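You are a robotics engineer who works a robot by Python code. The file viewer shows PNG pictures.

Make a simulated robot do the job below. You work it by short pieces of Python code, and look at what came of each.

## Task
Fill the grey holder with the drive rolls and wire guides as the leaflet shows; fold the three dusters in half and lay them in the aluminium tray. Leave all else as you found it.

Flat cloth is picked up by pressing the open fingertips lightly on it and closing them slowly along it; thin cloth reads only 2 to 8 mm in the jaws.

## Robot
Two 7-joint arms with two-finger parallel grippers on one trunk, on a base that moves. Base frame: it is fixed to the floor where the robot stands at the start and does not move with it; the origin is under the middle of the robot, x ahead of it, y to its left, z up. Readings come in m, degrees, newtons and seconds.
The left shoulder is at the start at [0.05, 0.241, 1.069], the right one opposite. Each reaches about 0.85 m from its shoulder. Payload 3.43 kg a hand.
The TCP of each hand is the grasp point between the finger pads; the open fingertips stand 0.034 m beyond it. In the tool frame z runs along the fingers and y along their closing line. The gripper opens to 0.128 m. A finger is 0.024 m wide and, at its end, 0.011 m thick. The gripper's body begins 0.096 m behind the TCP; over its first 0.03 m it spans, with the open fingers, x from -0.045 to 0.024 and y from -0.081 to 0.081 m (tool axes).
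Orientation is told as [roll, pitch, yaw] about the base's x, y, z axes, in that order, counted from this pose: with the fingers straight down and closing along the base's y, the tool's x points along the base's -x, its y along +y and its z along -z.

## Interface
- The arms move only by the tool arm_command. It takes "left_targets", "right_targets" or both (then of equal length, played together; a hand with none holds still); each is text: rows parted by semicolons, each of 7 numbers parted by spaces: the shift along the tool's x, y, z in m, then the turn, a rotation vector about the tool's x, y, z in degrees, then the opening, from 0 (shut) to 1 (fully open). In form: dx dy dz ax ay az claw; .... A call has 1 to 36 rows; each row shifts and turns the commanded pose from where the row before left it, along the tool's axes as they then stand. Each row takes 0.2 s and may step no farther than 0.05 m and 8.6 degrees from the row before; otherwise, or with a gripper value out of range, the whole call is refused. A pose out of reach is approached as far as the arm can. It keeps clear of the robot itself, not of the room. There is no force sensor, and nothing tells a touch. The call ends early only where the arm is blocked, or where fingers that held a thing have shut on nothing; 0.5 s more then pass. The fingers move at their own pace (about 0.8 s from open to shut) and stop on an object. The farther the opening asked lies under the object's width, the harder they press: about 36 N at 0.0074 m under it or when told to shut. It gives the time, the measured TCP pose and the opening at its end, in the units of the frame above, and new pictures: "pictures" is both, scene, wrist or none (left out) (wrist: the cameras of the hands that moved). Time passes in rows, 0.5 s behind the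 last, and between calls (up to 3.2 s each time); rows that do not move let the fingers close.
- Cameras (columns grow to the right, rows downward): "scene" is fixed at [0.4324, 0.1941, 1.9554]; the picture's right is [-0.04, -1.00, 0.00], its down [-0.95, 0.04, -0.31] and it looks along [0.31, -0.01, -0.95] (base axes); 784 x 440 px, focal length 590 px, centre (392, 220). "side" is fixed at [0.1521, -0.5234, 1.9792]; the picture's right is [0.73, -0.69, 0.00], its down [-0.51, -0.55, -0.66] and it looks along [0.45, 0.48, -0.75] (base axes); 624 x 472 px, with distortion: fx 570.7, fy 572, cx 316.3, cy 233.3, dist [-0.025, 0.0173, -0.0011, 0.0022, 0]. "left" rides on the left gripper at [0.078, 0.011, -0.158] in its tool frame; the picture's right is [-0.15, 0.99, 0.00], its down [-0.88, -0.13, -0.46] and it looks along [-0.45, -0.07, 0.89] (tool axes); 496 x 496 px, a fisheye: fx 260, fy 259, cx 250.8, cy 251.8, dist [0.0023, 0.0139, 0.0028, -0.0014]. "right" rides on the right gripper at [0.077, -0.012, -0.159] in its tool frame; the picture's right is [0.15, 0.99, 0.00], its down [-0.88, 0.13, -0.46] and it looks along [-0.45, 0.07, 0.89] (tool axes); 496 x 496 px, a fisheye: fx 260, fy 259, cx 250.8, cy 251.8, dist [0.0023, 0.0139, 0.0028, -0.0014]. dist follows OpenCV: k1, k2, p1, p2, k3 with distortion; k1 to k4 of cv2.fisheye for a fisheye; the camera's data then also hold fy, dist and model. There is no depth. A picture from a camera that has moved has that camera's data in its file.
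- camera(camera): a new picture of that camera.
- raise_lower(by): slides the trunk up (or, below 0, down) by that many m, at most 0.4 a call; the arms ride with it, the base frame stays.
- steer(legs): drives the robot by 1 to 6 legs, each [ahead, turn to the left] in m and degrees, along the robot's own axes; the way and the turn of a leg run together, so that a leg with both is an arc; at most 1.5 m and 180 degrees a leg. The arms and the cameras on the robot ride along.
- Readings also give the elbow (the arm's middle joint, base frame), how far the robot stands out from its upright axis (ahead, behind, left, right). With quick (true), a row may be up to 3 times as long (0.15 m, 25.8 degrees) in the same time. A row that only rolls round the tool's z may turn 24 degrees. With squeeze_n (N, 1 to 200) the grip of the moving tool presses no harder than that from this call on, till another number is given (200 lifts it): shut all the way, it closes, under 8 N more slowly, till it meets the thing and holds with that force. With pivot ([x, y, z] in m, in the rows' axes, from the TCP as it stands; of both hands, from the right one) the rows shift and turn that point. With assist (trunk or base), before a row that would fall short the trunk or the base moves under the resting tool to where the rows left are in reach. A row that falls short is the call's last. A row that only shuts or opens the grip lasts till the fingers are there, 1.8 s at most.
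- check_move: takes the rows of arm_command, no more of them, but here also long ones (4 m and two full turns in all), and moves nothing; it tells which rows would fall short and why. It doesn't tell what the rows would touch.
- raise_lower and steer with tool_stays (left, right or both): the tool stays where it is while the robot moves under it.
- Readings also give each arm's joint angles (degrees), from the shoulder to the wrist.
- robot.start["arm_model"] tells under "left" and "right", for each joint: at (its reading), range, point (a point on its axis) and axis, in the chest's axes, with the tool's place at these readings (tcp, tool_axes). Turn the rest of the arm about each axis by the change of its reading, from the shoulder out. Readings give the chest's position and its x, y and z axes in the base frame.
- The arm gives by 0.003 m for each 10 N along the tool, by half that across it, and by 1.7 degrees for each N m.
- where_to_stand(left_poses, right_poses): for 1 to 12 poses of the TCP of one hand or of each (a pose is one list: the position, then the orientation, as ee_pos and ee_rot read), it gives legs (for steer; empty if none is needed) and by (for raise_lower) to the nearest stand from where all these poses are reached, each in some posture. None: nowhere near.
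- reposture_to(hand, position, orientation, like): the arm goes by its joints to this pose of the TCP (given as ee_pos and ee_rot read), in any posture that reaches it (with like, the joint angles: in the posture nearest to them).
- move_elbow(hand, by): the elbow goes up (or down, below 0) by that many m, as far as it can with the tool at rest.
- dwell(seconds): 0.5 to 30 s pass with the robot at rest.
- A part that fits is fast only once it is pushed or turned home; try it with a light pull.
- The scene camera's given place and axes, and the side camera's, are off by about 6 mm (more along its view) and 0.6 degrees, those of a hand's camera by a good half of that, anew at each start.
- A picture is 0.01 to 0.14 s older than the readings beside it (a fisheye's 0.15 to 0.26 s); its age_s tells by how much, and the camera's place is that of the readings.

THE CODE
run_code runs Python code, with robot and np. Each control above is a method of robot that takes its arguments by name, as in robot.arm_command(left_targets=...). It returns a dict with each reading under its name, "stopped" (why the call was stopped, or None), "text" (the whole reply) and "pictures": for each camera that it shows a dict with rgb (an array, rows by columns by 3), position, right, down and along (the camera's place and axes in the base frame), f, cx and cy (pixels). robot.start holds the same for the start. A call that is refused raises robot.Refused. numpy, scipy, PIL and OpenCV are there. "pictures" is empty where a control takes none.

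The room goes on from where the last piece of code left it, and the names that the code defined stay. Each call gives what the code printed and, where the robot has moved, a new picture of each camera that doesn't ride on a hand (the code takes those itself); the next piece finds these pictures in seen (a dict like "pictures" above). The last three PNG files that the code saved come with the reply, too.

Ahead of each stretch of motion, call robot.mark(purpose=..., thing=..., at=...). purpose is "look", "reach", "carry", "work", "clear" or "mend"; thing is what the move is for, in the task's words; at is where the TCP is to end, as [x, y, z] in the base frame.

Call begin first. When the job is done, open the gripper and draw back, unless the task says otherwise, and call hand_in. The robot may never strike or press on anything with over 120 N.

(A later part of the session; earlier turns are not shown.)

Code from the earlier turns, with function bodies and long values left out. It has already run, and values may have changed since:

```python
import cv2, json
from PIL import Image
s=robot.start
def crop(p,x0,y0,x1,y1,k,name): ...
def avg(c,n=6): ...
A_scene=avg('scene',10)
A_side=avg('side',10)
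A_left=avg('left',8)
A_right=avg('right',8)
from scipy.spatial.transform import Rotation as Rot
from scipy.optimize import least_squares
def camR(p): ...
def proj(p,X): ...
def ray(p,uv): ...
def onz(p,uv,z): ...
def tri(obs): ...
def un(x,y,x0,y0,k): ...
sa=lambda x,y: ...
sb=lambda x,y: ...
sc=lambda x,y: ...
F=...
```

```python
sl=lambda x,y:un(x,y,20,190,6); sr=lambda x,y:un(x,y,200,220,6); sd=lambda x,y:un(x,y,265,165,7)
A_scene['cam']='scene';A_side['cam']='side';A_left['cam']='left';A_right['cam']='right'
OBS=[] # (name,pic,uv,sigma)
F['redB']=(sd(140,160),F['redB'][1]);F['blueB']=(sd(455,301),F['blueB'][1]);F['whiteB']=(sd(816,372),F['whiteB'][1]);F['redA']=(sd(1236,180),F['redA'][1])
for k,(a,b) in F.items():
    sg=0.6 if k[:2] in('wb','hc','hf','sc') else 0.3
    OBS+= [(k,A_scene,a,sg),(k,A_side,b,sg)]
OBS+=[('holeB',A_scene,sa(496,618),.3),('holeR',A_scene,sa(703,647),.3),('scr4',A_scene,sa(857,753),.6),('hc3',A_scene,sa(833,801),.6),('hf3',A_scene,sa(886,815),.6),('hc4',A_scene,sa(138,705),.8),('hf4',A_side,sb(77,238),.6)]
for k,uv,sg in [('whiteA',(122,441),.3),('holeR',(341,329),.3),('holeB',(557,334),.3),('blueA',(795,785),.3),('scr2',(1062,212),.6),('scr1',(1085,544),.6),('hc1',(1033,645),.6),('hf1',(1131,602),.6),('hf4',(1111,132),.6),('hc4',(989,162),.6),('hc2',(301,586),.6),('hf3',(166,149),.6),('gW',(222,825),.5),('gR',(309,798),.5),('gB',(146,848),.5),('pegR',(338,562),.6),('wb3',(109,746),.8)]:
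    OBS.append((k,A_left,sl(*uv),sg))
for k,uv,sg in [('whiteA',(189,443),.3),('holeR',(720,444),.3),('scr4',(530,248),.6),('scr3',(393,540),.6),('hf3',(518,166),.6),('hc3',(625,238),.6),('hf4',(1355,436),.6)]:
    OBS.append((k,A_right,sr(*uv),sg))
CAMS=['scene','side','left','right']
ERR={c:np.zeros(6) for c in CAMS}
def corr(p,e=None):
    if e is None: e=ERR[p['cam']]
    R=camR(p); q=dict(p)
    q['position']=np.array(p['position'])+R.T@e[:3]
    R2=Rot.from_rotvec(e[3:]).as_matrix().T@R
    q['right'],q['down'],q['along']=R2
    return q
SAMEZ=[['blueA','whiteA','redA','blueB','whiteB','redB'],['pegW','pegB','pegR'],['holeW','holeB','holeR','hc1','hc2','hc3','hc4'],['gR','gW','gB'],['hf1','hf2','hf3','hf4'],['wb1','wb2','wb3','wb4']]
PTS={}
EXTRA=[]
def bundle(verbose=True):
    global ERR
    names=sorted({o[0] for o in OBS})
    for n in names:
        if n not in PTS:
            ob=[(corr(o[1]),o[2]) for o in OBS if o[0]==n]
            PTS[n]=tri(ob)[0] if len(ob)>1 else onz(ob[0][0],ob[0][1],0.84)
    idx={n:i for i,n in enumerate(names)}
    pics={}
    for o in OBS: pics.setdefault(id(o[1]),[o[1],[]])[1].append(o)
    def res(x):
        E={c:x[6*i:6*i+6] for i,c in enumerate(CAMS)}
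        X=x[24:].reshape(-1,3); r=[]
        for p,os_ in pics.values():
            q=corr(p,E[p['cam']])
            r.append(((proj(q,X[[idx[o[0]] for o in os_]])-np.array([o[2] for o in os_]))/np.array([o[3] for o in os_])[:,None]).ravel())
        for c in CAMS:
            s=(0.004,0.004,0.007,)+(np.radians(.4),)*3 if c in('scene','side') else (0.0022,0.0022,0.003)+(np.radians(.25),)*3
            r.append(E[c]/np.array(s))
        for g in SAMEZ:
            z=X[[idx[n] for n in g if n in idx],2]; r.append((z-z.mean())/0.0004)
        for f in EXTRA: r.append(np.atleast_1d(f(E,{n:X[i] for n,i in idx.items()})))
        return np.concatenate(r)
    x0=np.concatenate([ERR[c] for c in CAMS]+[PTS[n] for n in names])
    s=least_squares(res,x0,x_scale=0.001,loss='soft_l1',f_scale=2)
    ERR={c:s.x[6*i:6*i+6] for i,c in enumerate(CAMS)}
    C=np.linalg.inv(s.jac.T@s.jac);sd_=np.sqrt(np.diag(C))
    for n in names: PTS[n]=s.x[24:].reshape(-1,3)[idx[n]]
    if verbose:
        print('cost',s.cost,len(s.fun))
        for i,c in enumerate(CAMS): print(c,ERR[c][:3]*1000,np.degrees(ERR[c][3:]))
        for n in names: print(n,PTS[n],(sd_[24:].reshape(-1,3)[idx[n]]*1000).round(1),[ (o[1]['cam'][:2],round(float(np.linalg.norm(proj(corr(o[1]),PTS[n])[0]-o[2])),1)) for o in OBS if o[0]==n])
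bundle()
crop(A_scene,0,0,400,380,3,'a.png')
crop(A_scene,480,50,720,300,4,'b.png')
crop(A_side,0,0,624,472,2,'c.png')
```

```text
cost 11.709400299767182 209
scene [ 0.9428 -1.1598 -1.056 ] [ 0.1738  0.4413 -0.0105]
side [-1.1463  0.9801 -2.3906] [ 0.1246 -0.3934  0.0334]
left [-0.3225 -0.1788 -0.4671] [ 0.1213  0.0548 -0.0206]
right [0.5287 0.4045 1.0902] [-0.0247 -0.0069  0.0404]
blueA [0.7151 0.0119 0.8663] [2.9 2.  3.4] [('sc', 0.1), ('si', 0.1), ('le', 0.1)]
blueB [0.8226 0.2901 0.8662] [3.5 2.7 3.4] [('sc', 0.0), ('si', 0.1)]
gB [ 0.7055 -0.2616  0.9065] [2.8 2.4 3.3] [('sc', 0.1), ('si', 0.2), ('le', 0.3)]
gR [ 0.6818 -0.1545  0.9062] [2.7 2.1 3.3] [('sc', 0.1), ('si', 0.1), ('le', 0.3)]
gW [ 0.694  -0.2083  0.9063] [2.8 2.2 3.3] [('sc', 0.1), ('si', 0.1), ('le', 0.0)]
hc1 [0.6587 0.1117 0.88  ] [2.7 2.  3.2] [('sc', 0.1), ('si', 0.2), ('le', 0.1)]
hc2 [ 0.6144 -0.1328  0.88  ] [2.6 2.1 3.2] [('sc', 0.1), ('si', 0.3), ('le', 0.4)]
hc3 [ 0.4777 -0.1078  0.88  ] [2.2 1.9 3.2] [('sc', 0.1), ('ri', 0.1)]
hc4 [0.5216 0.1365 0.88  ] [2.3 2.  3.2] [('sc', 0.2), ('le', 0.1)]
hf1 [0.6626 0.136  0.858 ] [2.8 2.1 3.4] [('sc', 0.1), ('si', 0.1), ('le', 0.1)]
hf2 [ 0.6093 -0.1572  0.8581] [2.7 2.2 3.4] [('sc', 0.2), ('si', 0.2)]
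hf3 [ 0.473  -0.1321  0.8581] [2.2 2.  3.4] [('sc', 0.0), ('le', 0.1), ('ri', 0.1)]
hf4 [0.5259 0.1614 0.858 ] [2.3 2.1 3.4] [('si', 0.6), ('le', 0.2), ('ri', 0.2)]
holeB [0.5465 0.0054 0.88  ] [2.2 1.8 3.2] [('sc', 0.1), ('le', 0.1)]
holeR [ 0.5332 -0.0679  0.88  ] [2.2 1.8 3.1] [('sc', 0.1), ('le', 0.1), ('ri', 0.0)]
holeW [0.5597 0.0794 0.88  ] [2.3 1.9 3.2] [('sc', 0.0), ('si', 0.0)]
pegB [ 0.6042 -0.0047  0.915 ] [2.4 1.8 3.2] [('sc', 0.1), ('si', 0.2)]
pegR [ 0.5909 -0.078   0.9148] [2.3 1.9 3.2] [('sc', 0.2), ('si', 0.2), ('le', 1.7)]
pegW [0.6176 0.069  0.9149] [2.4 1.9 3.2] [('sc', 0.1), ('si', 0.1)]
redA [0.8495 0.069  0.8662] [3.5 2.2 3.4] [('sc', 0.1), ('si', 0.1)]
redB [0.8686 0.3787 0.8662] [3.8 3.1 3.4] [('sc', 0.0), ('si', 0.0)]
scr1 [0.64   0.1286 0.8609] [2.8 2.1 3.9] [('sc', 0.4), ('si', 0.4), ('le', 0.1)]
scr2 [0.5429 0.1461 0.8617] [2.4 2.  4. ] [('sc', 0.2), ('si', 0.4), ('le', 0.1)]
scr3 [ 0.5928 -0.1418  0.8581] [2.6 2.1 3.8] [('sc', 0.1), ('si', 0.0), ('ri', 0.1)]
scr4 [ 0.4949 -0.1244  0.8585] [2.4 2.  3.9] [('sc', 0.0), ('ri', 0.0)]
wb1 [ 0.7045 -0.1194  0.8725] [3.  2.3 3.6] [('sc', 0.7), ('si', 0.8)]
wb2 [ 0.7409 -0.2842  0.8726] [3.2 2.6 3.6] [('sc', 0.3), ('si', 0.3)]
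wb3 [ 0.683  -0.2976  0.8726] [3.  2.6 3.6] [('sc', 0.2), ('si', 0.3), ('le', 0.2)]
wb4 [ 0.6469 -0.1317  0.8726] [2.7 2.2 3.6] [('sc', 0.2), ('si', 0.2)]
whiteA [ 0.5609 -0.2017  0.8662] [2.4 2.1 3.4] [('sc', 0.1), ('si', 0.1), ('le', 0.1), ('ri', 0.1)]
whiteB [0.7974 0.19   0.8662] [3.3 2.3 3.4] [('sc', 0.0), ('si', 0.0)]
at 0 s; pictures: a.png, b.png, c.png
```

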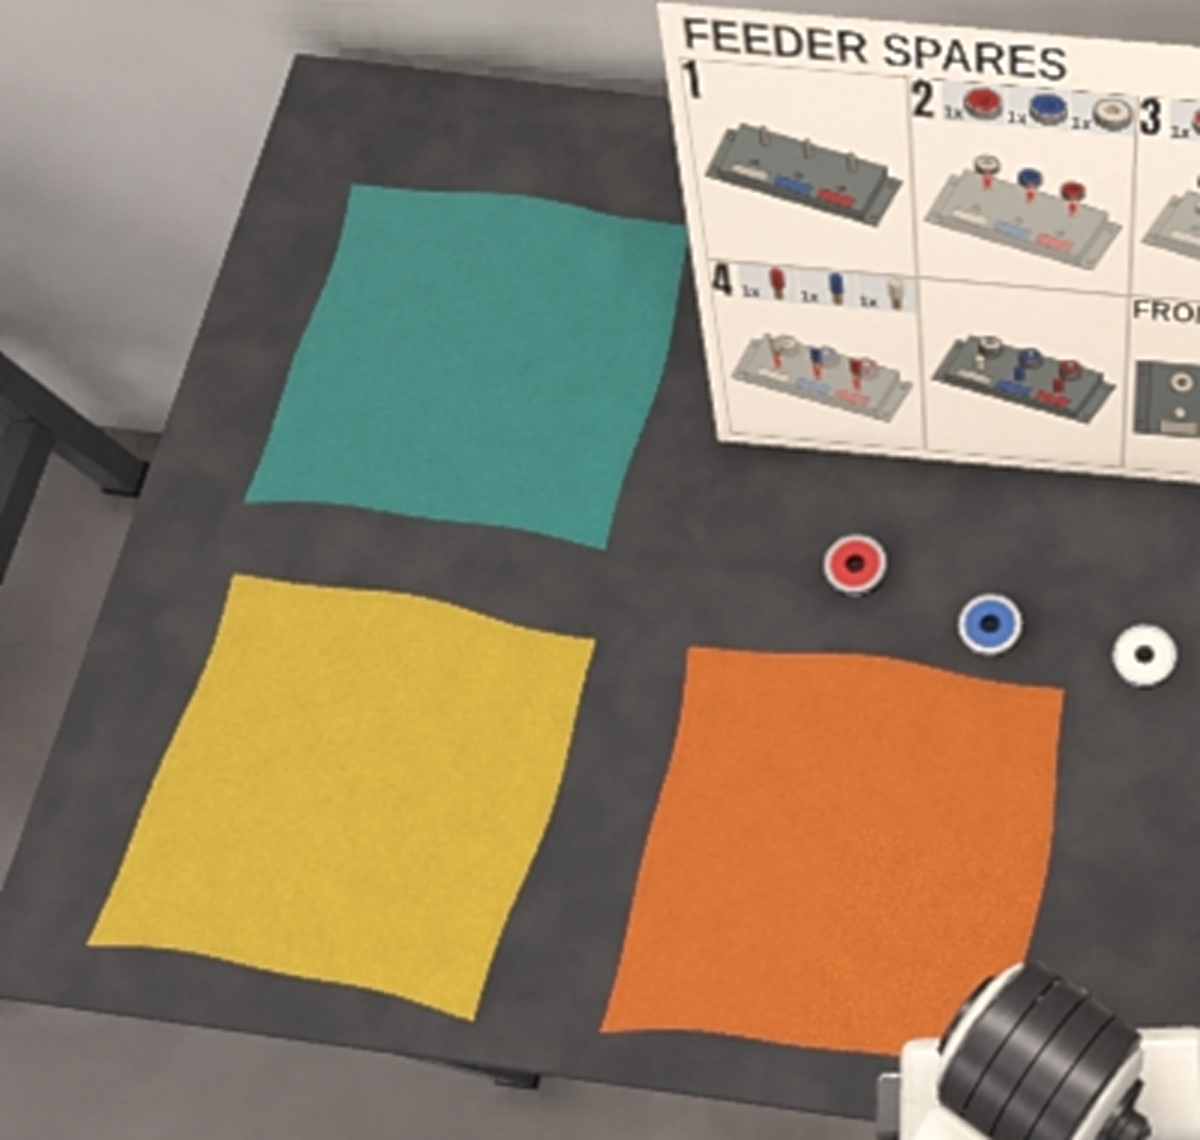

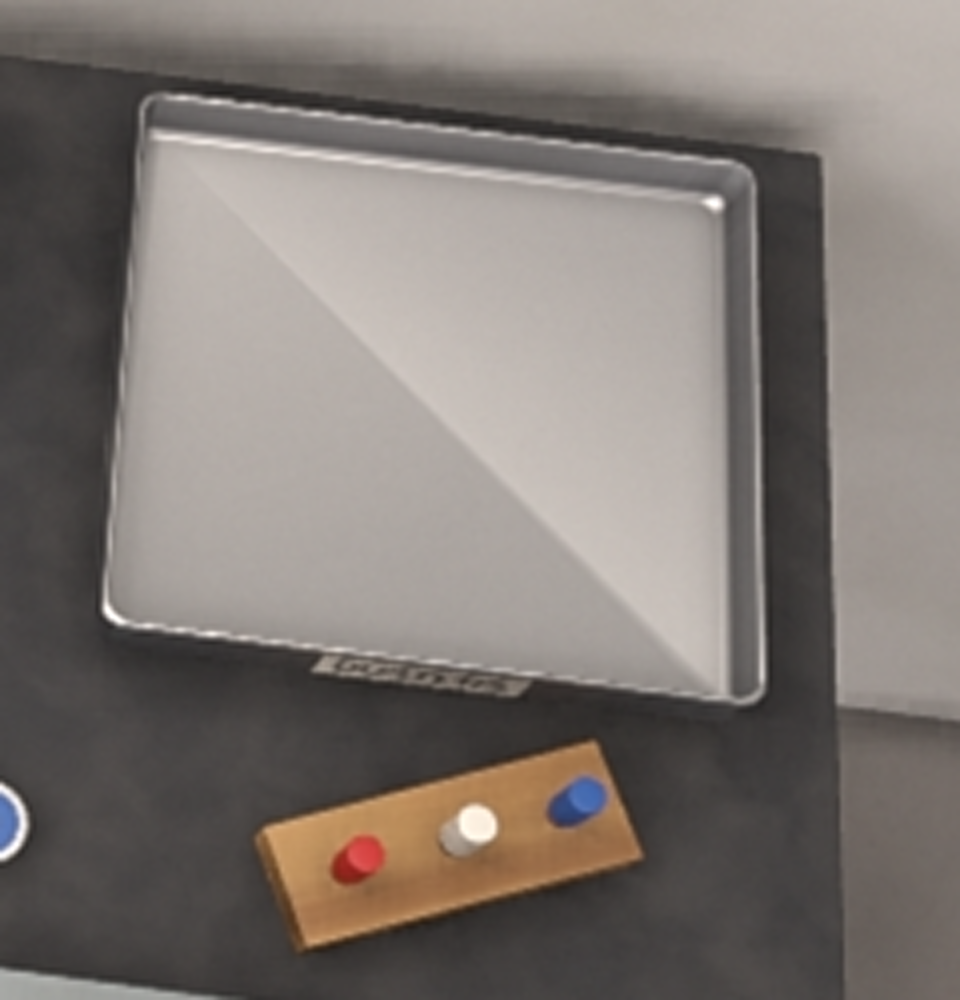

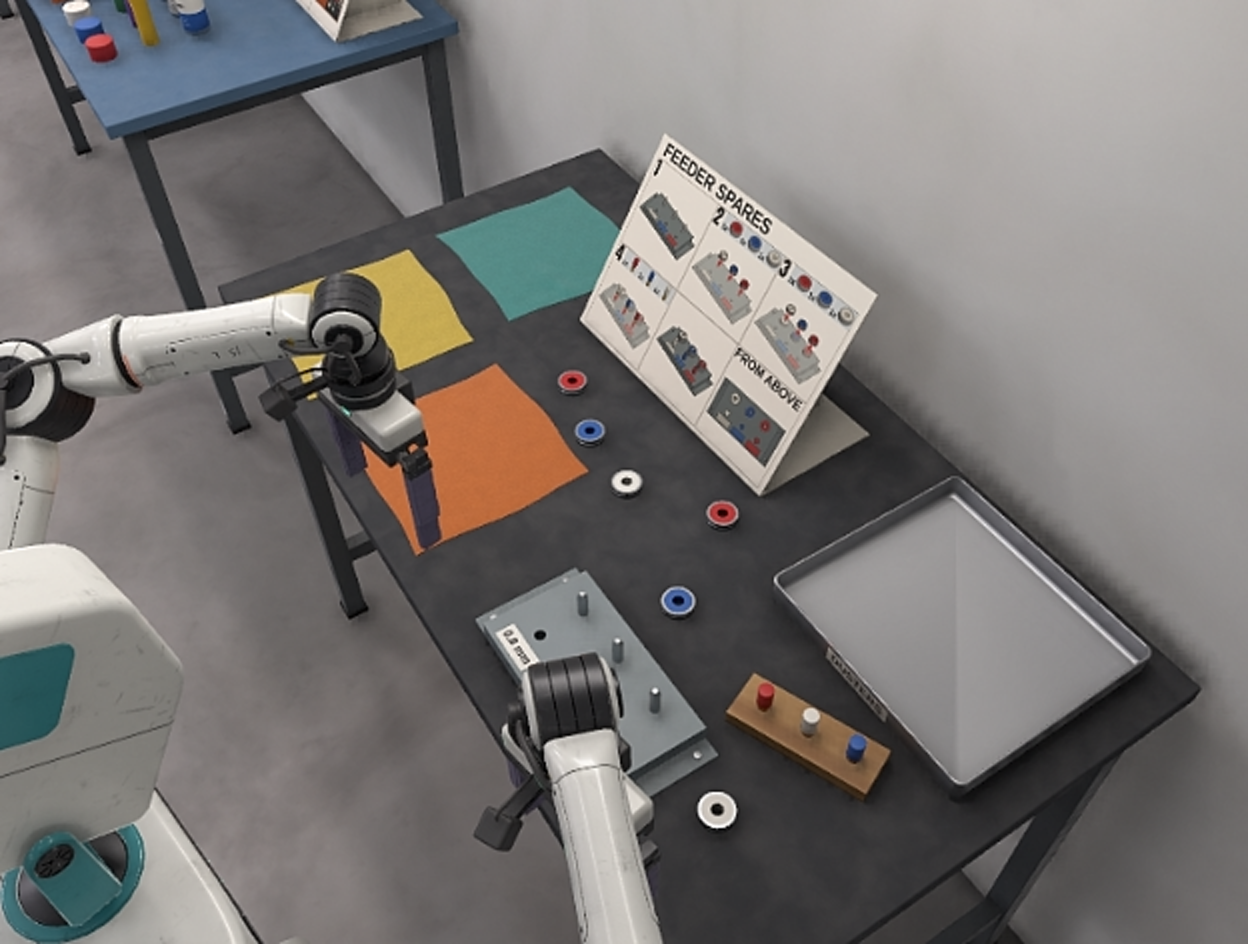

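```python
S=corr(A_scene);D=corr(A_side);L=corr(A_left);Rr=corr(A_right)
ZT=0.854
s3=lambda x,y:un(x,y,0,0,3); s4=lambda x,y:un(x,y,480,50,4); d2=lambda x,y:un(x,y,0,0,2)
print('table')
for uv in [s3(297,54),s3(0,997),s4(821,156),(693,424),s3(880,1120)]: print(onz(S,uv,ZT))
print(tri([(S,s3(297,54)),(D,d2(600,149))]),tri([(S,s4(821,156)),(D,d2(1200,687))]),onz(D,d2(219,288),ZT))
print('cloth')
for n,cs in dict(green=[(352,184),(688,227),(606,550),(244,502)],yellow=[(233,574),(596,639),(474,1021),(87,945)],orange=[(689,647),(1064,689),(600,1032)]).items():
    print(n,[onz(S,s3(*c),ZT+.002)[:2] for c in cs])
print(onz(D,d2(417,554),ZT))
print(tri([(S,s3(1064,689)),(D,d2(588,470))]),tri([(S,s3(606,550)),(D,d2(509,320))]),tri([(S,s3(596,639)),(D,d2(473,340))]))
print('tray')
for a,b in [((147,100),(953,478)),((750,168),(1149,657)),((758,697),(958,786)),((108,618),(775,581))]: print(tri([(S,s4(*a)),(D,d2(*b))]))
print('leaflet')
for a,b in [((219.3,1),(666,134)),((463.5,21),(877,294)),((444,164.3),(760,494)),((239.5,146.5),(581,319))]: print(tri([(S,a),(D,d2(*b))]))
print(onz(D,d2(869,433),ZT))
print('legs')
print(onz(D,d2(355,612),0),onz(S,s3(517,1085),0),onz(S,(548,413),0),onz(L,(138,155),0),onz(L,(383,165),0),onz(Rr,(225,150),0),onz(D,d2(238,430),0))
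print('wheels',[onz(L,u,0.06) for u in [(128,88),(203,66)]],[onz(Rr,u,0.06) for u in [(288,95),(368,114)]])
def topview(p,x0,x1,y0,y1,z,res=0.001):
    xs=np.arange(x1,x0,-res);ys=np.arange(y1,y0,-res)
    X,Y=np.meshgrid(xs,ys,indexing='ij')
    uv=proj(p,np.stack([X.ravel(),Y.ravel(),np.full(X.size,z)],1)).astype(np.float32)
    return cv2.remap(p['rgb'],uv[:,0].reshape(X.shape),uv[:,1].reshape(X.shape),cv2.INTER_CUBIC)
def gridtop(p,x0,x1,y0,y1,z,res=0.001,step=0.1):
    im=topview(p,x0,x1,y0,y1,z,res).copy()
    for x in np.arange(np.ceil(x0/step)*step,x1,step):
        r=int(round((x1-x)/res));cv2.line(im,(0,r),(im.shape[1],r),(0,255,255),1);cv2.putText(im,f'{x:.2f}',(2,r-2),0,.45,(255,255,0))
    for y in np.arange(np.ceil(y0/step)*step,y1,step):
        c=int(round((y1-y)/res));cv2.line(im,(c,0),(c,im.shape[0]),(0,255,255),1);cv2.putText(im,f'{y:.2f}',(c+2,12),0,.45,(255,255,0))
    return im
Image.fromarray(gridtop(S,0.3,1.4,-0.5,1.0,ZT)).save('a.png')
crop(A_left,40,0,300,120,5,'b.png');crop(A_right,230,0,496,140,5,'c.png')
```

```text
table
[1.2936 0.7958 0.854 ]
[0.609  0.9015 0.854 ]
[ 1.0644 -0.4689  0.854 ]
[ 0.3927 -0.3478  0.854 ]
[0.5117 0.3611 0.854 ]
(array([1.2977, 0.7985, 0.849 ]), [array([ 0.01, -0.06]), array([-0.03,  0.02])]) (array([ 1.0659, -0.4702,  0.8523]), [array([ 0.09, -0.21]), array([-0.17,  0.12])]) [0.6135 0.9181 0.854 ]
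cloth
green [array([1.1794, 0.7433]), array([1.1345, 0.5019]), array([0.8891, 0.5462]), array([0.934 , 0.7907])]
yellow [array([0.8822, 0.7918]), array([0.8264, 0.5492]), array([0.5814, 0.6093]), array([0.6385, 0.8518])]
orange [array([0.8183, 0.4881]), array([0.7791, 0.2433]), array([0.5714, 0.532 ])]
[0.5342 0.2885 0.854 ]
(array([0.7781, 0.2432, 0.8587]), [array([-0.02,  0.06]), array([ 0.04, -0.02])]) (array([0.8881, 0.5448, 0.8597]), [array([ 0.08, -0.24]), array([-0.15,  0.08])]) (array([0.8251, 0.549 , 0.8572]), [array([-0.15,  0.4 ]), array([ 0.26, -0.12])])
tray
(array([ 1.0922, -0.1034,  0.8854]), [array([-0.18,  0.57]), array([ 0.39, -0.29])])
(array([ 1.0413, -0.4133,  0.8798]), [array([-0.5 ,  1.25]), array([ 0.99, -0.7 ])])
(array([ 0.754 , -0.3602,  0.8849]), [array([-0.27,  0.74]), array([ 0.63, -0.38])])
(array([ 0.8101, -0.0544,  0.8809]), [array([ 0.02, -0.07]), array([-0.05,  0.03])])
leaflet
(array([1.1163, 0.4517, 1.1154]), [array([ 0.06, -0.34]), array([-0.16,  0.14])])
(array([1.0571, 0.0383, 1.1186]), [array([ 0.07, -0.24]), array([-0.14,  0.12])])
(array([0.9076, 0.0586, 0.8629]), [array([ 0.13, -0.43]), array([-0.3 ,  0.19])])
(array([0.9656, 0.472 , 0.8606]), [array([ 0.18, -0.61]), array([-0.38,  0.22])])
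[1.1011 0.0353 0.854 ]
legs
[0.6408 0.8701 0.    ] [0.6264 0.8814 0.    ] [ 0.4144 -0.314   0.    ] [ 0.4303 -0.3114  0.    ] [0.6453 0.8804 0.    ] [ 0.4303 -0.3064  0.    ] [0.7308 1.5049 0.    ]
wheels [array([ 0.1055, -0.2658,  0.06  ]), array([0.1001, 0.0873, 0.06  ])] [array([ 0.1455, -0.075 ,  0.06  ]), array([0.1398, 0.2912, 0.06  ])]
at 0 s; pictures: a.png, b.png, c.png
```

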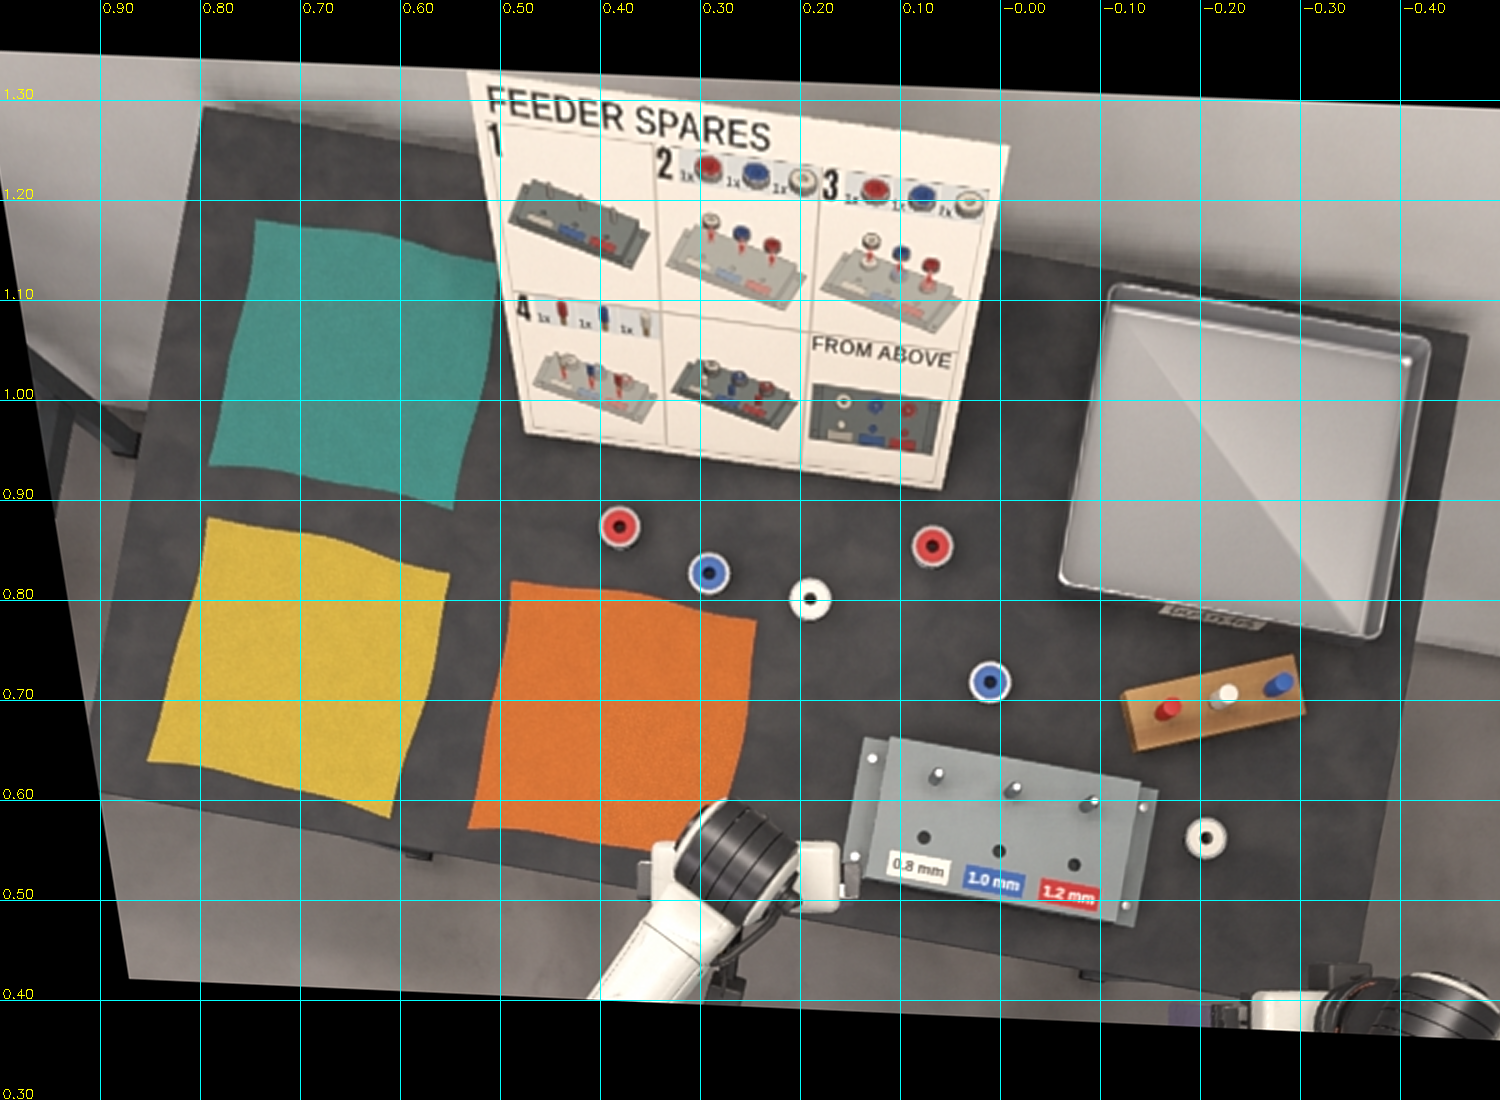

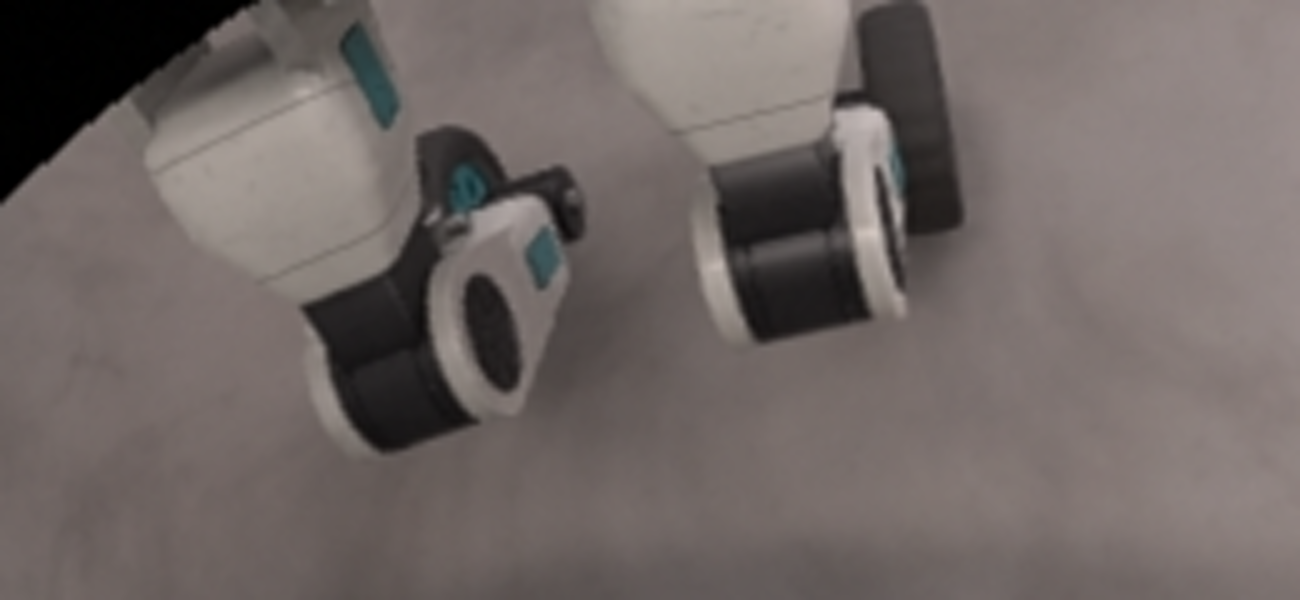

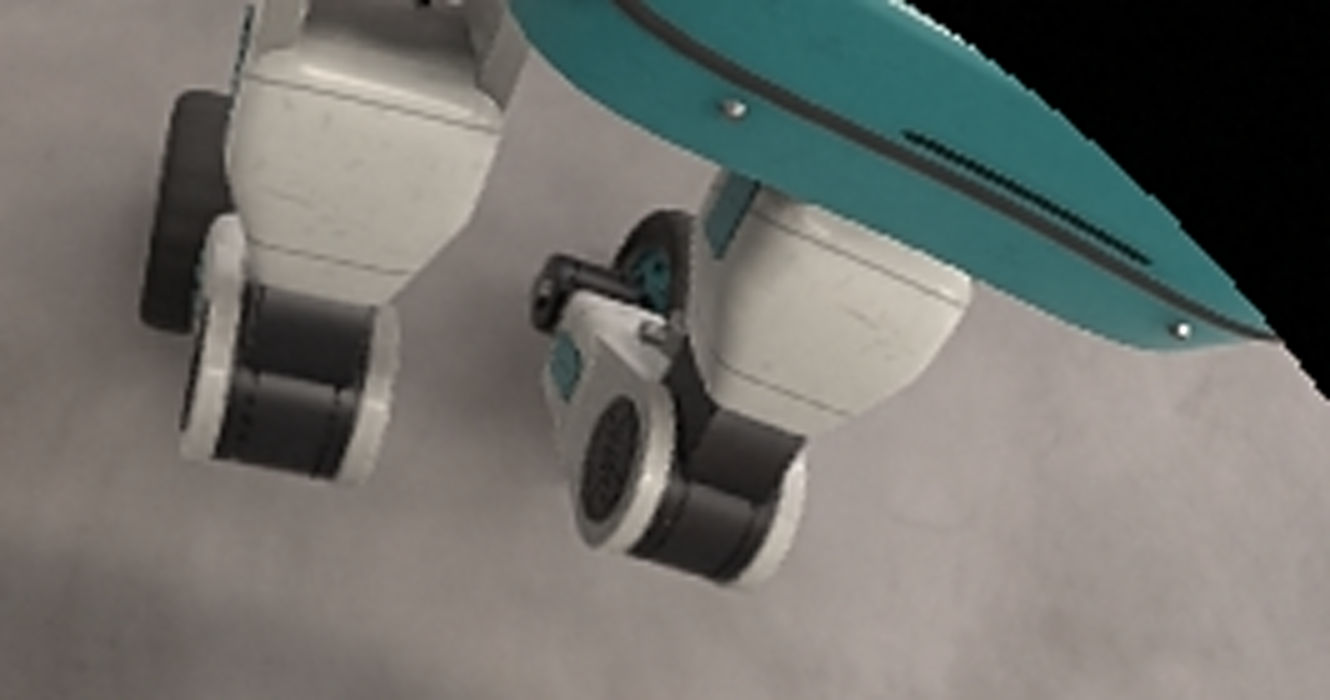

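```python
lb=lambda x,y:un(x,y,40,0,5); rb=lambda x,y:un(x,y,230,0,5)
print('knee R',tri([(L,lb(425,440)),(Rr,rb(280,480))]))
print('knee L',tri([(L,lb(820,330)),(Rr,rb(685,570))]))
print('thigh R line',tri([(L,lb(148,180)),(Rr,rb(245,78))]),tri([(L,lb(265,283)),(Rr,rb(246,238))]))
for z in [0.9,1.0,1.1,1.15,1.2]:
    print(z,'teal',[onz(Rr,rb(*u),z)[:2].round(3) for u in [(530,60),(735,108),(1183,330),(1150,352),(900,0)]],'side',[onz(D,d2(*u),z)[:2].round(3) for u in [(158,792),(250,940)]])
TH=np.radians(-9.82);UA=np.array([np.cos(TH),np.sin(TH),0]);VA=np.array([-np.sin(TH),np.cos(TH),0]);O=np.array([0.3925,-0.349,0])
def T2B(u,v,z=0): return O+u*UA+v*VA+np.array([0,0,z])
def B2T(X): X=np.array(X,float); X=np.r_[X,0] if len(X)==2 else X; return np.array([(X-O)@UA,(X-O)@VA,X[2]])
for n in PTS: print(n,B2T(PTS[n]))
R0=np.array([[-1,0,0],[0,1,0],[0,0,-1.]])
def rotm(rpy): return Rot.from_euler('xyz',rpy,degrees=True).as_matrix()@R0
def rpy(R): return Rot.from_matrix(R@R0.T).as_euler('xyz',degrees=True)
for name,lp,rp in [('rolls',[list(PTS[k]+[0,0,.024])+[0,0,-10] for k in['redB','blueB','whiteB','redA','pegR','pegW']],[list(PTS[k]+[0,0,.024])+[0,0,-10] for k in['blueA','whiteA','gB','gR','holeW','pegW']])]:
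    print(robot.where_to_stand(left_poses=lp,right_poses=rp)['text'])
crop(A_side,0,250,200,472,4,'a.png')
```

```text
knee R (array([ 0.199 , -0.1218,  0.4124]), [array([0.03, 0.87]), array([ 0.4 , -0.87])])
knee L (array([0.1935, 0.1361, 0.4017]), [array([ 0.  , -0.08]), array([-0.04,  0.07])])
thigh R line (array([ 0.0296, -0.1857,  0.5829]), [array([0.06, 0.3 ]), array([ 0.14, -0.34])]) (array([ 0.0847, -0.1689,  0.4987]), [array([0.02, 0.12]), array([ 0.06, -0.13])])
0.9 teal [array([ 0.157, -0.136]), array([ 0.152, -0.086]), array([0.151, 0.056]), array([0.163, 0.045]), array([ 0.1  , -0.045])] side [array([0.145, 0.19 ]), array([ 0.137, -0.005])]
1.0 teal [array([ 0.211, -0.16 ]), array([ 0.208, -0.127]), array([ 0.208, -0.034]), array([ 0.216, -0.041]), array([ 0.174, -0.1  ])] side [array([0.146, 0.123]), array([ 0.138, -0.053])]
1.1 teal [array([ 0.266, -0.184]), array([ 0.264, -0.168]), array([ 0.264, -0.123]), array([ 0.268, -0.126]), array([ 0.247, -0.155])] side [array([0.146, 0.057]), array([ 0.14 , -0.101])]
1.15 teal [array([ 0.293, -0.196]), array([ 0.292, -0.189]), array([ 0.292, -0.167]), array([ 0.294, -0.169]), array([ 0.284, -0.183])] side [array([0.146, 0.024]), array([ 0.14 , -0.125])]
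1.2 teal [array([ 0.32 , -0.208]), array([ 0.32 , -0.209]), array([ 0.32 , -0.212]), array([ 0.32 , -0.212]), array([ 0.321, -0.21 ])] side [array([ 0.146, -0.009]), array([ 0.141, -0.149])]
blueA [0.2564 0.4106 0.8663]
blueB [0.3148 0.7031 0.8662]
gB [0.2935 0.1395 0.9065]
gR [0.2518 0.241  0.9062]
gW [0.2731 0.1901 0.9063]
hc1 [0.1837 0.4993 0.88  ]
hc2 [0.1818 0.2508 0.88  ]
hc3 [0.0428 0.2522 0.88  ]
hc4 [0.0444 0.5005 0.88  ]
hf1 [0.1834 0.5239 0.858 ]
hf2 [0.1809 0.226  0.8581]
hf3 [0.0424 0.2274 0.8581]
hf4 [0.0444 0.5257 0.858 ]
holeB [0.0913 0.3755 0.88  ]
holeR [0.0907 0.301  0.88  ]
holeW [0.0917 0.4506 0.88  ]
pegB [0.1499 0.3753 0.915 ]
pegR [0.1493 0.3008 0.9148]
pegW [0.1505 0.4502 0.9149]
redA [0.379  0.4898 0.8662]
redB [0.345  0.7982 0.8662]
scr1 [0.1624 0.5128 0.8609]
scr2 [0.0637 0.5135 0.8617]
scr3 [0.162  0.2384 0.8581]
scr4 [0.0626 0.2388 0.8585]
wb1 [0.2682 0.2795 0.8725]
wb2 [0.3322 0.1232 0.8726]
wb3 [0.2775 0.1002 0.8726]
wb4 [0.2136 0.2575 0.8726]
whiteA [0.1408 0.1739 0.8662]
whiteB [0.307  0.6002 0.8662]
legs: [[0.0, 14.0], [0.3092, 0.0], [0.0, -29.0]]
by: 0.1
at 0 s; pictures: scene, side, a.png
```

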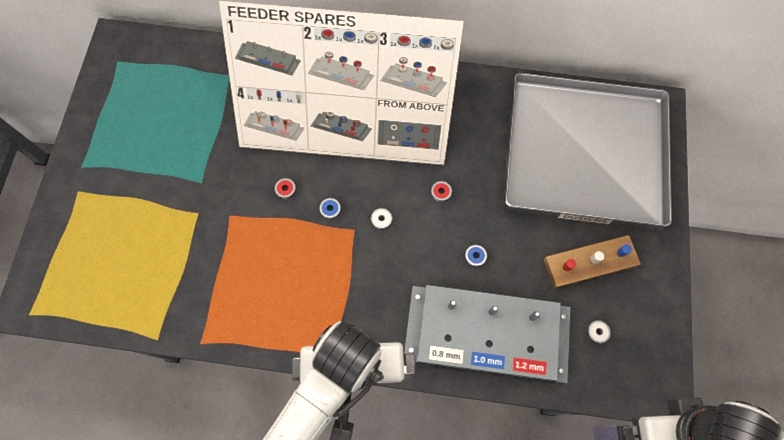

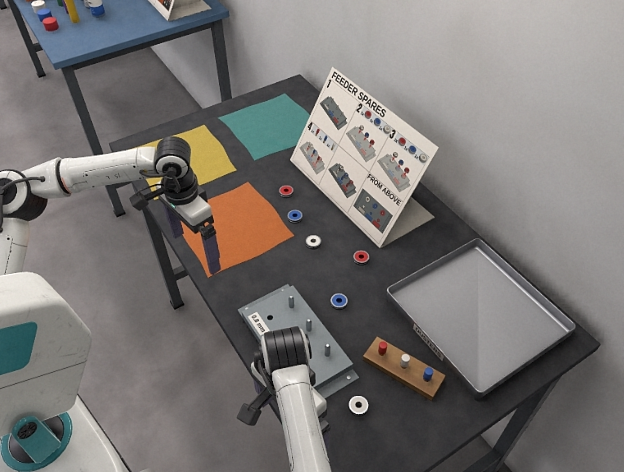

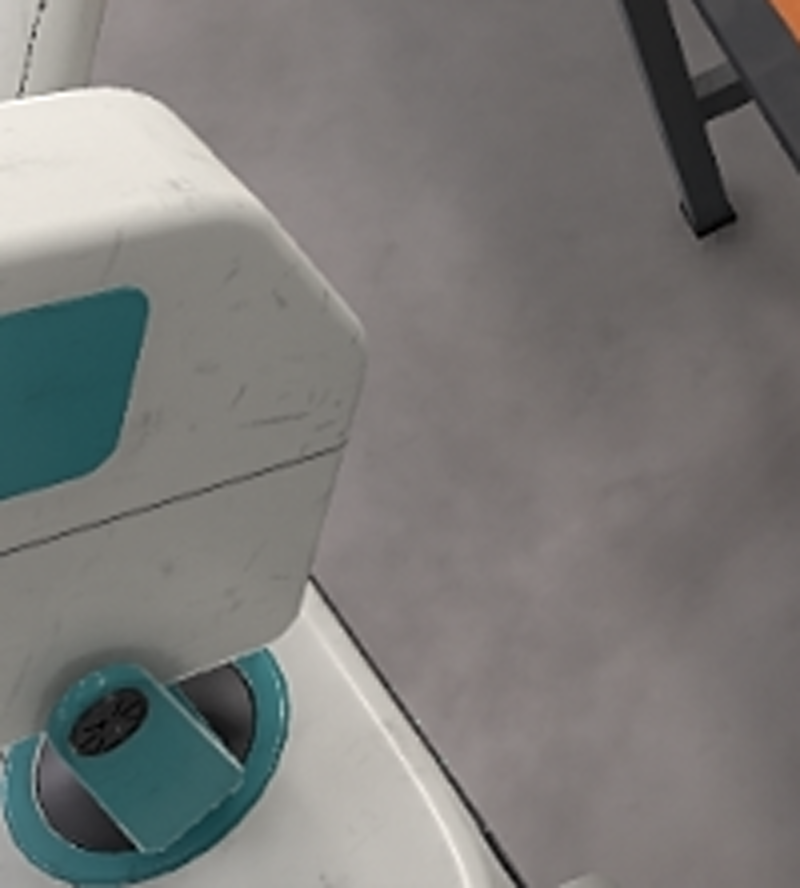

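```python
from scipy.spatial.transform import Slerp
AM=robot.start['arm_model']
def fk(h,q):
    m=AM[h];R=np.eye(3);t=np.zeros(3);pts=[]
    for i in range(7):
        a=np.array(m['axis'][i]);a=a/np.linalg.norm(a);p=np.array(m['point'][i])
        pts.append(R@p+t)
        Ri=Rot.from_rotvec(a*np.radians(q[i]-m['at'][i])).as_matrix()
        t=R@(p-Ri@p)+t;R=R@Ri
    return R@np.array(m['tcp'])+t,R@np.array(m['tool_axes']).T,pts
def ik(h,P,R,stand,q0=None):
    # stand=(x,y,heading,chestz)
    Rb=Rot.from_euler('z',stand[2],degrees=True).as_matrix()
    Pc=Rb.T@(np.array(P)-[stand[0],stand[1],stand[3]]);Rc=Rb.T@R
    m=AM[h];lo,hi=np.array(m['range']).T
    if q0 is None:q0=np.array(m['at'])
    def r(q):
        p,Rr_,_=fk(h,q)
        return np.r_[(p-Pc)*1000,Rot.from_matrix(Rr_@Rc.T).as_rotvec()*300,(q-q0)*0.003]
    s=least_squares(r,np.clip(q0,lo+3,hi-3),bounds=(lo+2,hi-2))
    return s.x,np.linalg.norm(s.fun[:6])
def standT(u,v,hd=0,z=1.169):
    b=T2B(u,v);return (b[0],b[1],np.degrees(TH)+hd,z)
def RT(yaw=0,tilt=0,side=0):
    # yaw about z rel. to table; then tilt: fingers swing towards +u
    return Rot.from_rotvec(UA*np.radians(side)).as_matrix()@Rot.from_rotvec(-VA*np.radians(tilt)).as_matrix()@rotm([0,0,np.degrees(TH)+yaw])
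st=standT(-0.23,0.39)
for h,ks,yaw in [('left',['redB','blueB','whiteB','redA','pegR','pegB','pegW'],-15),('right',['blueA','whiteA','gB','gW','gR','holeW','holeR','pegW','pegB'],15)]:
    for k in ks:
        q,e=ik(h,PTS[k]+[0,0,.03],RT(yaw),st);print(h,k,q.round(0),round(e,2))
ST=dict(robot.start)
LOG=[]
def upd(r):
    ST.update({k:v for k,v in r.items() if k not in('pictures','text','stopped')});return r
def pose(h): return np.array(ST[h+'_ee_pos']),rotm(ST[h+'_ee_rot'])
CMD={h:[*pose(h),1.0] for h in('left','right')}
def sync():
    for h in CMD: CMD[h][0],CMD[h][1]=pose(h)
def dense(P0,R0_,g0,wps,blend=0.03):
    # wps: (P,R,g); returns dense samples with rounded corners
    Ps=[np.array(P0)];Rs=[R0_];gs=[g0]
    for P,R,g in wps:
        Ps.append(Ps[-1] if P is None else np.array(P,float));Rs.append(Rs[-1] if R is None else R);gs.append(gs[-1] if g is None else g)
    return np.array(Ps),Rs,np.array(gs)
def plan(wl,step=0.04,astep=7.,blend=0.35,ease=True,nmin=1):
    # wl: {hand:[(P,R,g),...]} equal lengths -> {hand:[(P,R,g) per row]}
    K={h:dense(*CMD[h],w) for h,w in wl.items()}
    n=len(next(iter(wl.values())))
    dur=np.array([max(1e-3,max(max(np.linalg.norm(K[h][0][i+1]-K[h][0][i])/step,np.degrees(Rot.from_matrix(K[h][1][i+1]@K[h][1][i].T).magnitude())/astep) for h in K)) for i in range(n)])
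    t=np.r_[0,np.cumsum(dur)];Tt=t[-1]
    N=max(nmin,int(np.ceil(Tt+(1.2 if ease and Tt>1 else 0))))
    if ease and N>2:
        w=np.ones(N);w[0]=.55;w[-1]=.35
        if N>4:w[-2]=.8
        s=np.cumsum(w)/w.sum()*Tt
    else: s=np.arange(1,N+1)/N*Tt
    out={}
    for h,(Ps,Rs,gs) in K.items():
        sl_=Slerp(t,Rot.from_matrix(np.array(Rs)))
        lin=lambda x:np.array([np.interp(x,t,Ps[:,j]) for j in range(3)])
        rows=[]
        for x in s:
            x=min(x,Tt);P=lin(x)
            for i in range(1,n):
                b=min(blend*dur[i-1],blend*dur[i],1.5)
                if abs(x-t[i])<b:
                    a=(x-t[i]+b)/(2*b);P=(1-a)**2*lin(t[i]-b)+2*a*(1-a)*Ps[i]+a*a*lin(t[i]+b)
            i=min(n-1,max(0,np.searchsorted(t,x-1e-9)-1))
            rows.append((P,sl_(x).as_matrix(),gs[i+1]))
        out[h]=rows
    return out
def torows(h,seq):
    P,R,_=CMD[h];txt=[]
    for P2,R2,g in seq:
        d=R.T@(P2-P);a=np.degrees(Rot.from_matrix(R.T@R2).as_rotvec())
        txt.append(' '.join(f'{x:.6f}' for x in d)+' '+' '.join(f'{x:.4f}' for x in a)+f' {g:.4f}')
        P,R=P2,R2
    return '; '.join(txt)
def check(seqs):
    return robot.check_move(**{h+'_targets':torows(h,s) for h,s in seqs.items()})['text']
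def run(seqs,quiet=False,**kw):
    n=len(next(iter(seqs.values())))
    for i in range(0,n,36):
        part={h:s[i:i+36] for h,s in seqs.items()}
        r=upd(robot.arm_command(**{h+'_targets':torows(h,s) for h,s in part.items()},**kw))
        for h,s in part.items(): CMD[h]=list(s[-1])
        if r['stopped']:
            print('STOPPED',r['stopped'],r['text']);sync();raise RuntimeError('stopped')
    if not quiet:
        for h in seqs:
            P,R=pose(h);print(h,'t',ST['clock'],'pos',P,'err mm',((P-CMD[h][0])*1000).round(1),'rot err',np.degrees(Rot.from_matrix(R@CMD[h][1].T).as_rotvec()).round(2),'w',ST[h+'_gripper_width'])
    return r
def cat(*ss): return {h:sum([s[h] for s in ss],[]) for h in ss[0]}
def go(h,wps,**kw):
    rk={k:kw.pop(k) for k in list(kw) if k in('squeeze_n','quiet')}
    return run(plan({h:wps},**kw),**rk)
def pic(c,n=3):
    p=avg(c,n);p['cam']=c
    if c in CMD: p['tool']=pose(c);p['w']=ST[c+'_gripper_width']
    return p
def drive(legs,u=None):
    x,y,hd=ST['robot x, y, heading'] if u is None else u
    for a,t in legs:
        t_=np.radians(t);c=a*(np.sinc(t_/2/np.pi));m=np.radians(hd)+t_/2
        x+=c*np.cos(m);y+=c*np.sin(m);hd+=t
    return x,y,hd
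def solve2(u,v,hd=0):
    tg=standT(u,v,hd)
    def r(p):
        x,y,h=drive([[p[0],p[1]],[p[0],p[2]]]);return [(x-tg[0])*100,(y-tg[1])*100,h-tg[2]]
    s=least_squares(r,[.15,10,-10]).x
    return [[s[0],s[1]],[s[0],s[2]]]
print(solve2(-0.23,0.39),solve2(-0.23,0.36))
```

```text
left redB [  91.   50. -100.   71.  -90.   81. -170.] 36.07
left blueB [ 107.   41. -126.   77.  -71.   70. -166.] 0.0
left whiteB [ 107.   31. -124.   81.  -71.   68. -153.] 0.0
left redA [  98.    5. -120.   46.  -64.   75. -160.] 0.0
left pegR [ 115.   -7. -114.   88.  -62.   67. -111.] 0.0
left pegB [ 116.    6. -115.  101.  -66.   65. -111.] 0.0
left pegW [ 117.   20. -117.  111.  -71.   66. -114.] 0.0
right blueA [  99.    3. -111.   74.  -75.   74. -128.] 0.0
right whiteA [ 107.   52. -118.  124.  -89.   73. -126.] 0.0
right gB [ 106.   41. -113.   86.  -77.   78. -154.] 0.0
right gW [ 106.   37. -113.   91.  -77.   77. -145.] 0.0
right gR [ 106.   32. -112.   95.  -77.   76. -136.] 0.0
right holeW [ 105.   -0. -107.  104.  -78.   70.  -95.] 0.0
right holeR [ 106.   29. -111.  126.  -86.   72. -101.] 0.0
right pegW [ 108.    1. -106.   93.  -72.   74. -108.] 0.0
right pegB [ 109.   15. -107.  106.  -75.   74. -109.] 0.0
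[[np.float64(0.12602574452752083), np.float64(40.25292355450343)], [np.float64(0.12602574452752083), np.float64(-50.07292355450343)]] [[np.float64(0.11815078756259878), np.float64(27.143004802899526)], [np.float64(0.11815078756259878), np.float64(-36.963004802899526)]]
at 0 s; pictures: none, as the robot has not moved
```

```python
legs=[[float(a),float(b)] for a,b in solve2(-0.23,0.37)];print(legs)
robot.mark(purpose='reach',thing='drive rolls',at=T2B(0.27,0.605,1.058).tolist())
r=upd(robot.raise_lower(by=0.1,tool_stays='both'));print(r['text'])
r=upd(robot.steer(legs=legs));print(r['text'])
sync()
print(B2T(ST['robot x, y, heading'][:2]),B2T(CMD['left'][0]),B2T(CMD['right'][0]))
L1=pic('left',5);R1=pic('right',5)
def mark_pts(p,names=None,k=2,box=None):
    im=p['rgb'];x0,y0,x1,y1=box or (0,0,im.shape[1],im.shape[0])
    im=cv2.resize(im[y0:y1,x0:x1],None,fx=k,fy=k,interpolation=cv2.INTER_CUBIC)
    q=corr(p)
    for n in (names or PTS):
        X=PTS[n] if isinstance(n,str) else n
        u=proj(q,X)[0];u=((u-[x0,y0]+.5)*k-.5)
        if np.all(np.abs(u)<1e4): cv2.drawMarker(im,tuple(int(round(a)) for a in u),(0,255,0),cv2.MARKER_CROSS,9,1)
    return im
Image.fromarray(mark_pts(L1)).save('a.png');Image.fromarray(mark_pts(R1)).save('b.png')
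```

```text
[[0.12053377726529432, 31.662515063712412], [0.12053377726529432, -41.48251506371241]]
clock: 2.0
left_ee_pos: [0.498, 0.2346, 1.0571]
left_ee_rot: [-0.1, 0.1, 0.0]
left_gripper_width: 0.1279
left_joint angles: [126.2, 38.2, -120.8, 88.3, -61.9, 85.1, -138.7]
left_elbow: [0.261, 0.419, 1.309]
right_ee_pos: [0.3944, -0.196, 1.0343]
right_ee_rot: [0.1, 0.0, 0.0]
right_gripper_width: 0.1279
right_joint angles: [121.7, 47.4, -108.1, 114.9, -68.5, 86.7, -116.5]
right_elbow: [0.244, -0.456, 1.28]
trunk travel left (down, up): [-0.34, 0.061]
robot x, y, heading: [-0.0013, -0.0, -0.0]
stands out: [0.55, 0.28, 0.49, 0.52]
chest position: [0.0001, -0.0, 1.1674]
chest axes: [[1.0, 0.0, -0.0001], [0.0, 1.0, 0.0], [0.0001, 0.0, 1.0]]
clock: 5.9
left_ee_pos: [0.7595, 0.1966, 1.0577]
left_ee_rot: [-0.1, 0.0, -10.0]
left_gripper_width: 0.1279
left_joint angles: [126.2, 38.2, -120.7, 88.3, -62.0, 85.2, -138.7]
left_elbow: [0.558, 0.42, 1.309]
right_ee_pos: [0.5818, -0.2096, 1.0351]
right_ee_rot: [0.1, -0.1, -10.1]
right_gripper_width: 0.1279
right_joint angles: [121.7, 47.5, -107.9, 114.9, -68.5, 86.8, -116.5]
right_elbow: [0.388, -0.44, 1.28]
trunk travel left (down, up): [-0.339, 0.062]
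robot x, y, heading: [0.2294, 0.0545, -10.1]
stands out: [0.55, 0.28, 0.49, 0.52]
chest position: [0.2279, 0.0527, 1.1674]
chest axes: [[0.9845, -0.1752, 0.0001], [0.1752, 0.9845, -0.0004], [0.0, 0.0004, 1.0]]
[-0.2295  0.3698  0.    ] [0.2686 0.6002 1.0577] [0.1628 0.1696 1.0351]
at 6 s; pictures: scene, side, a.png, b.png
```

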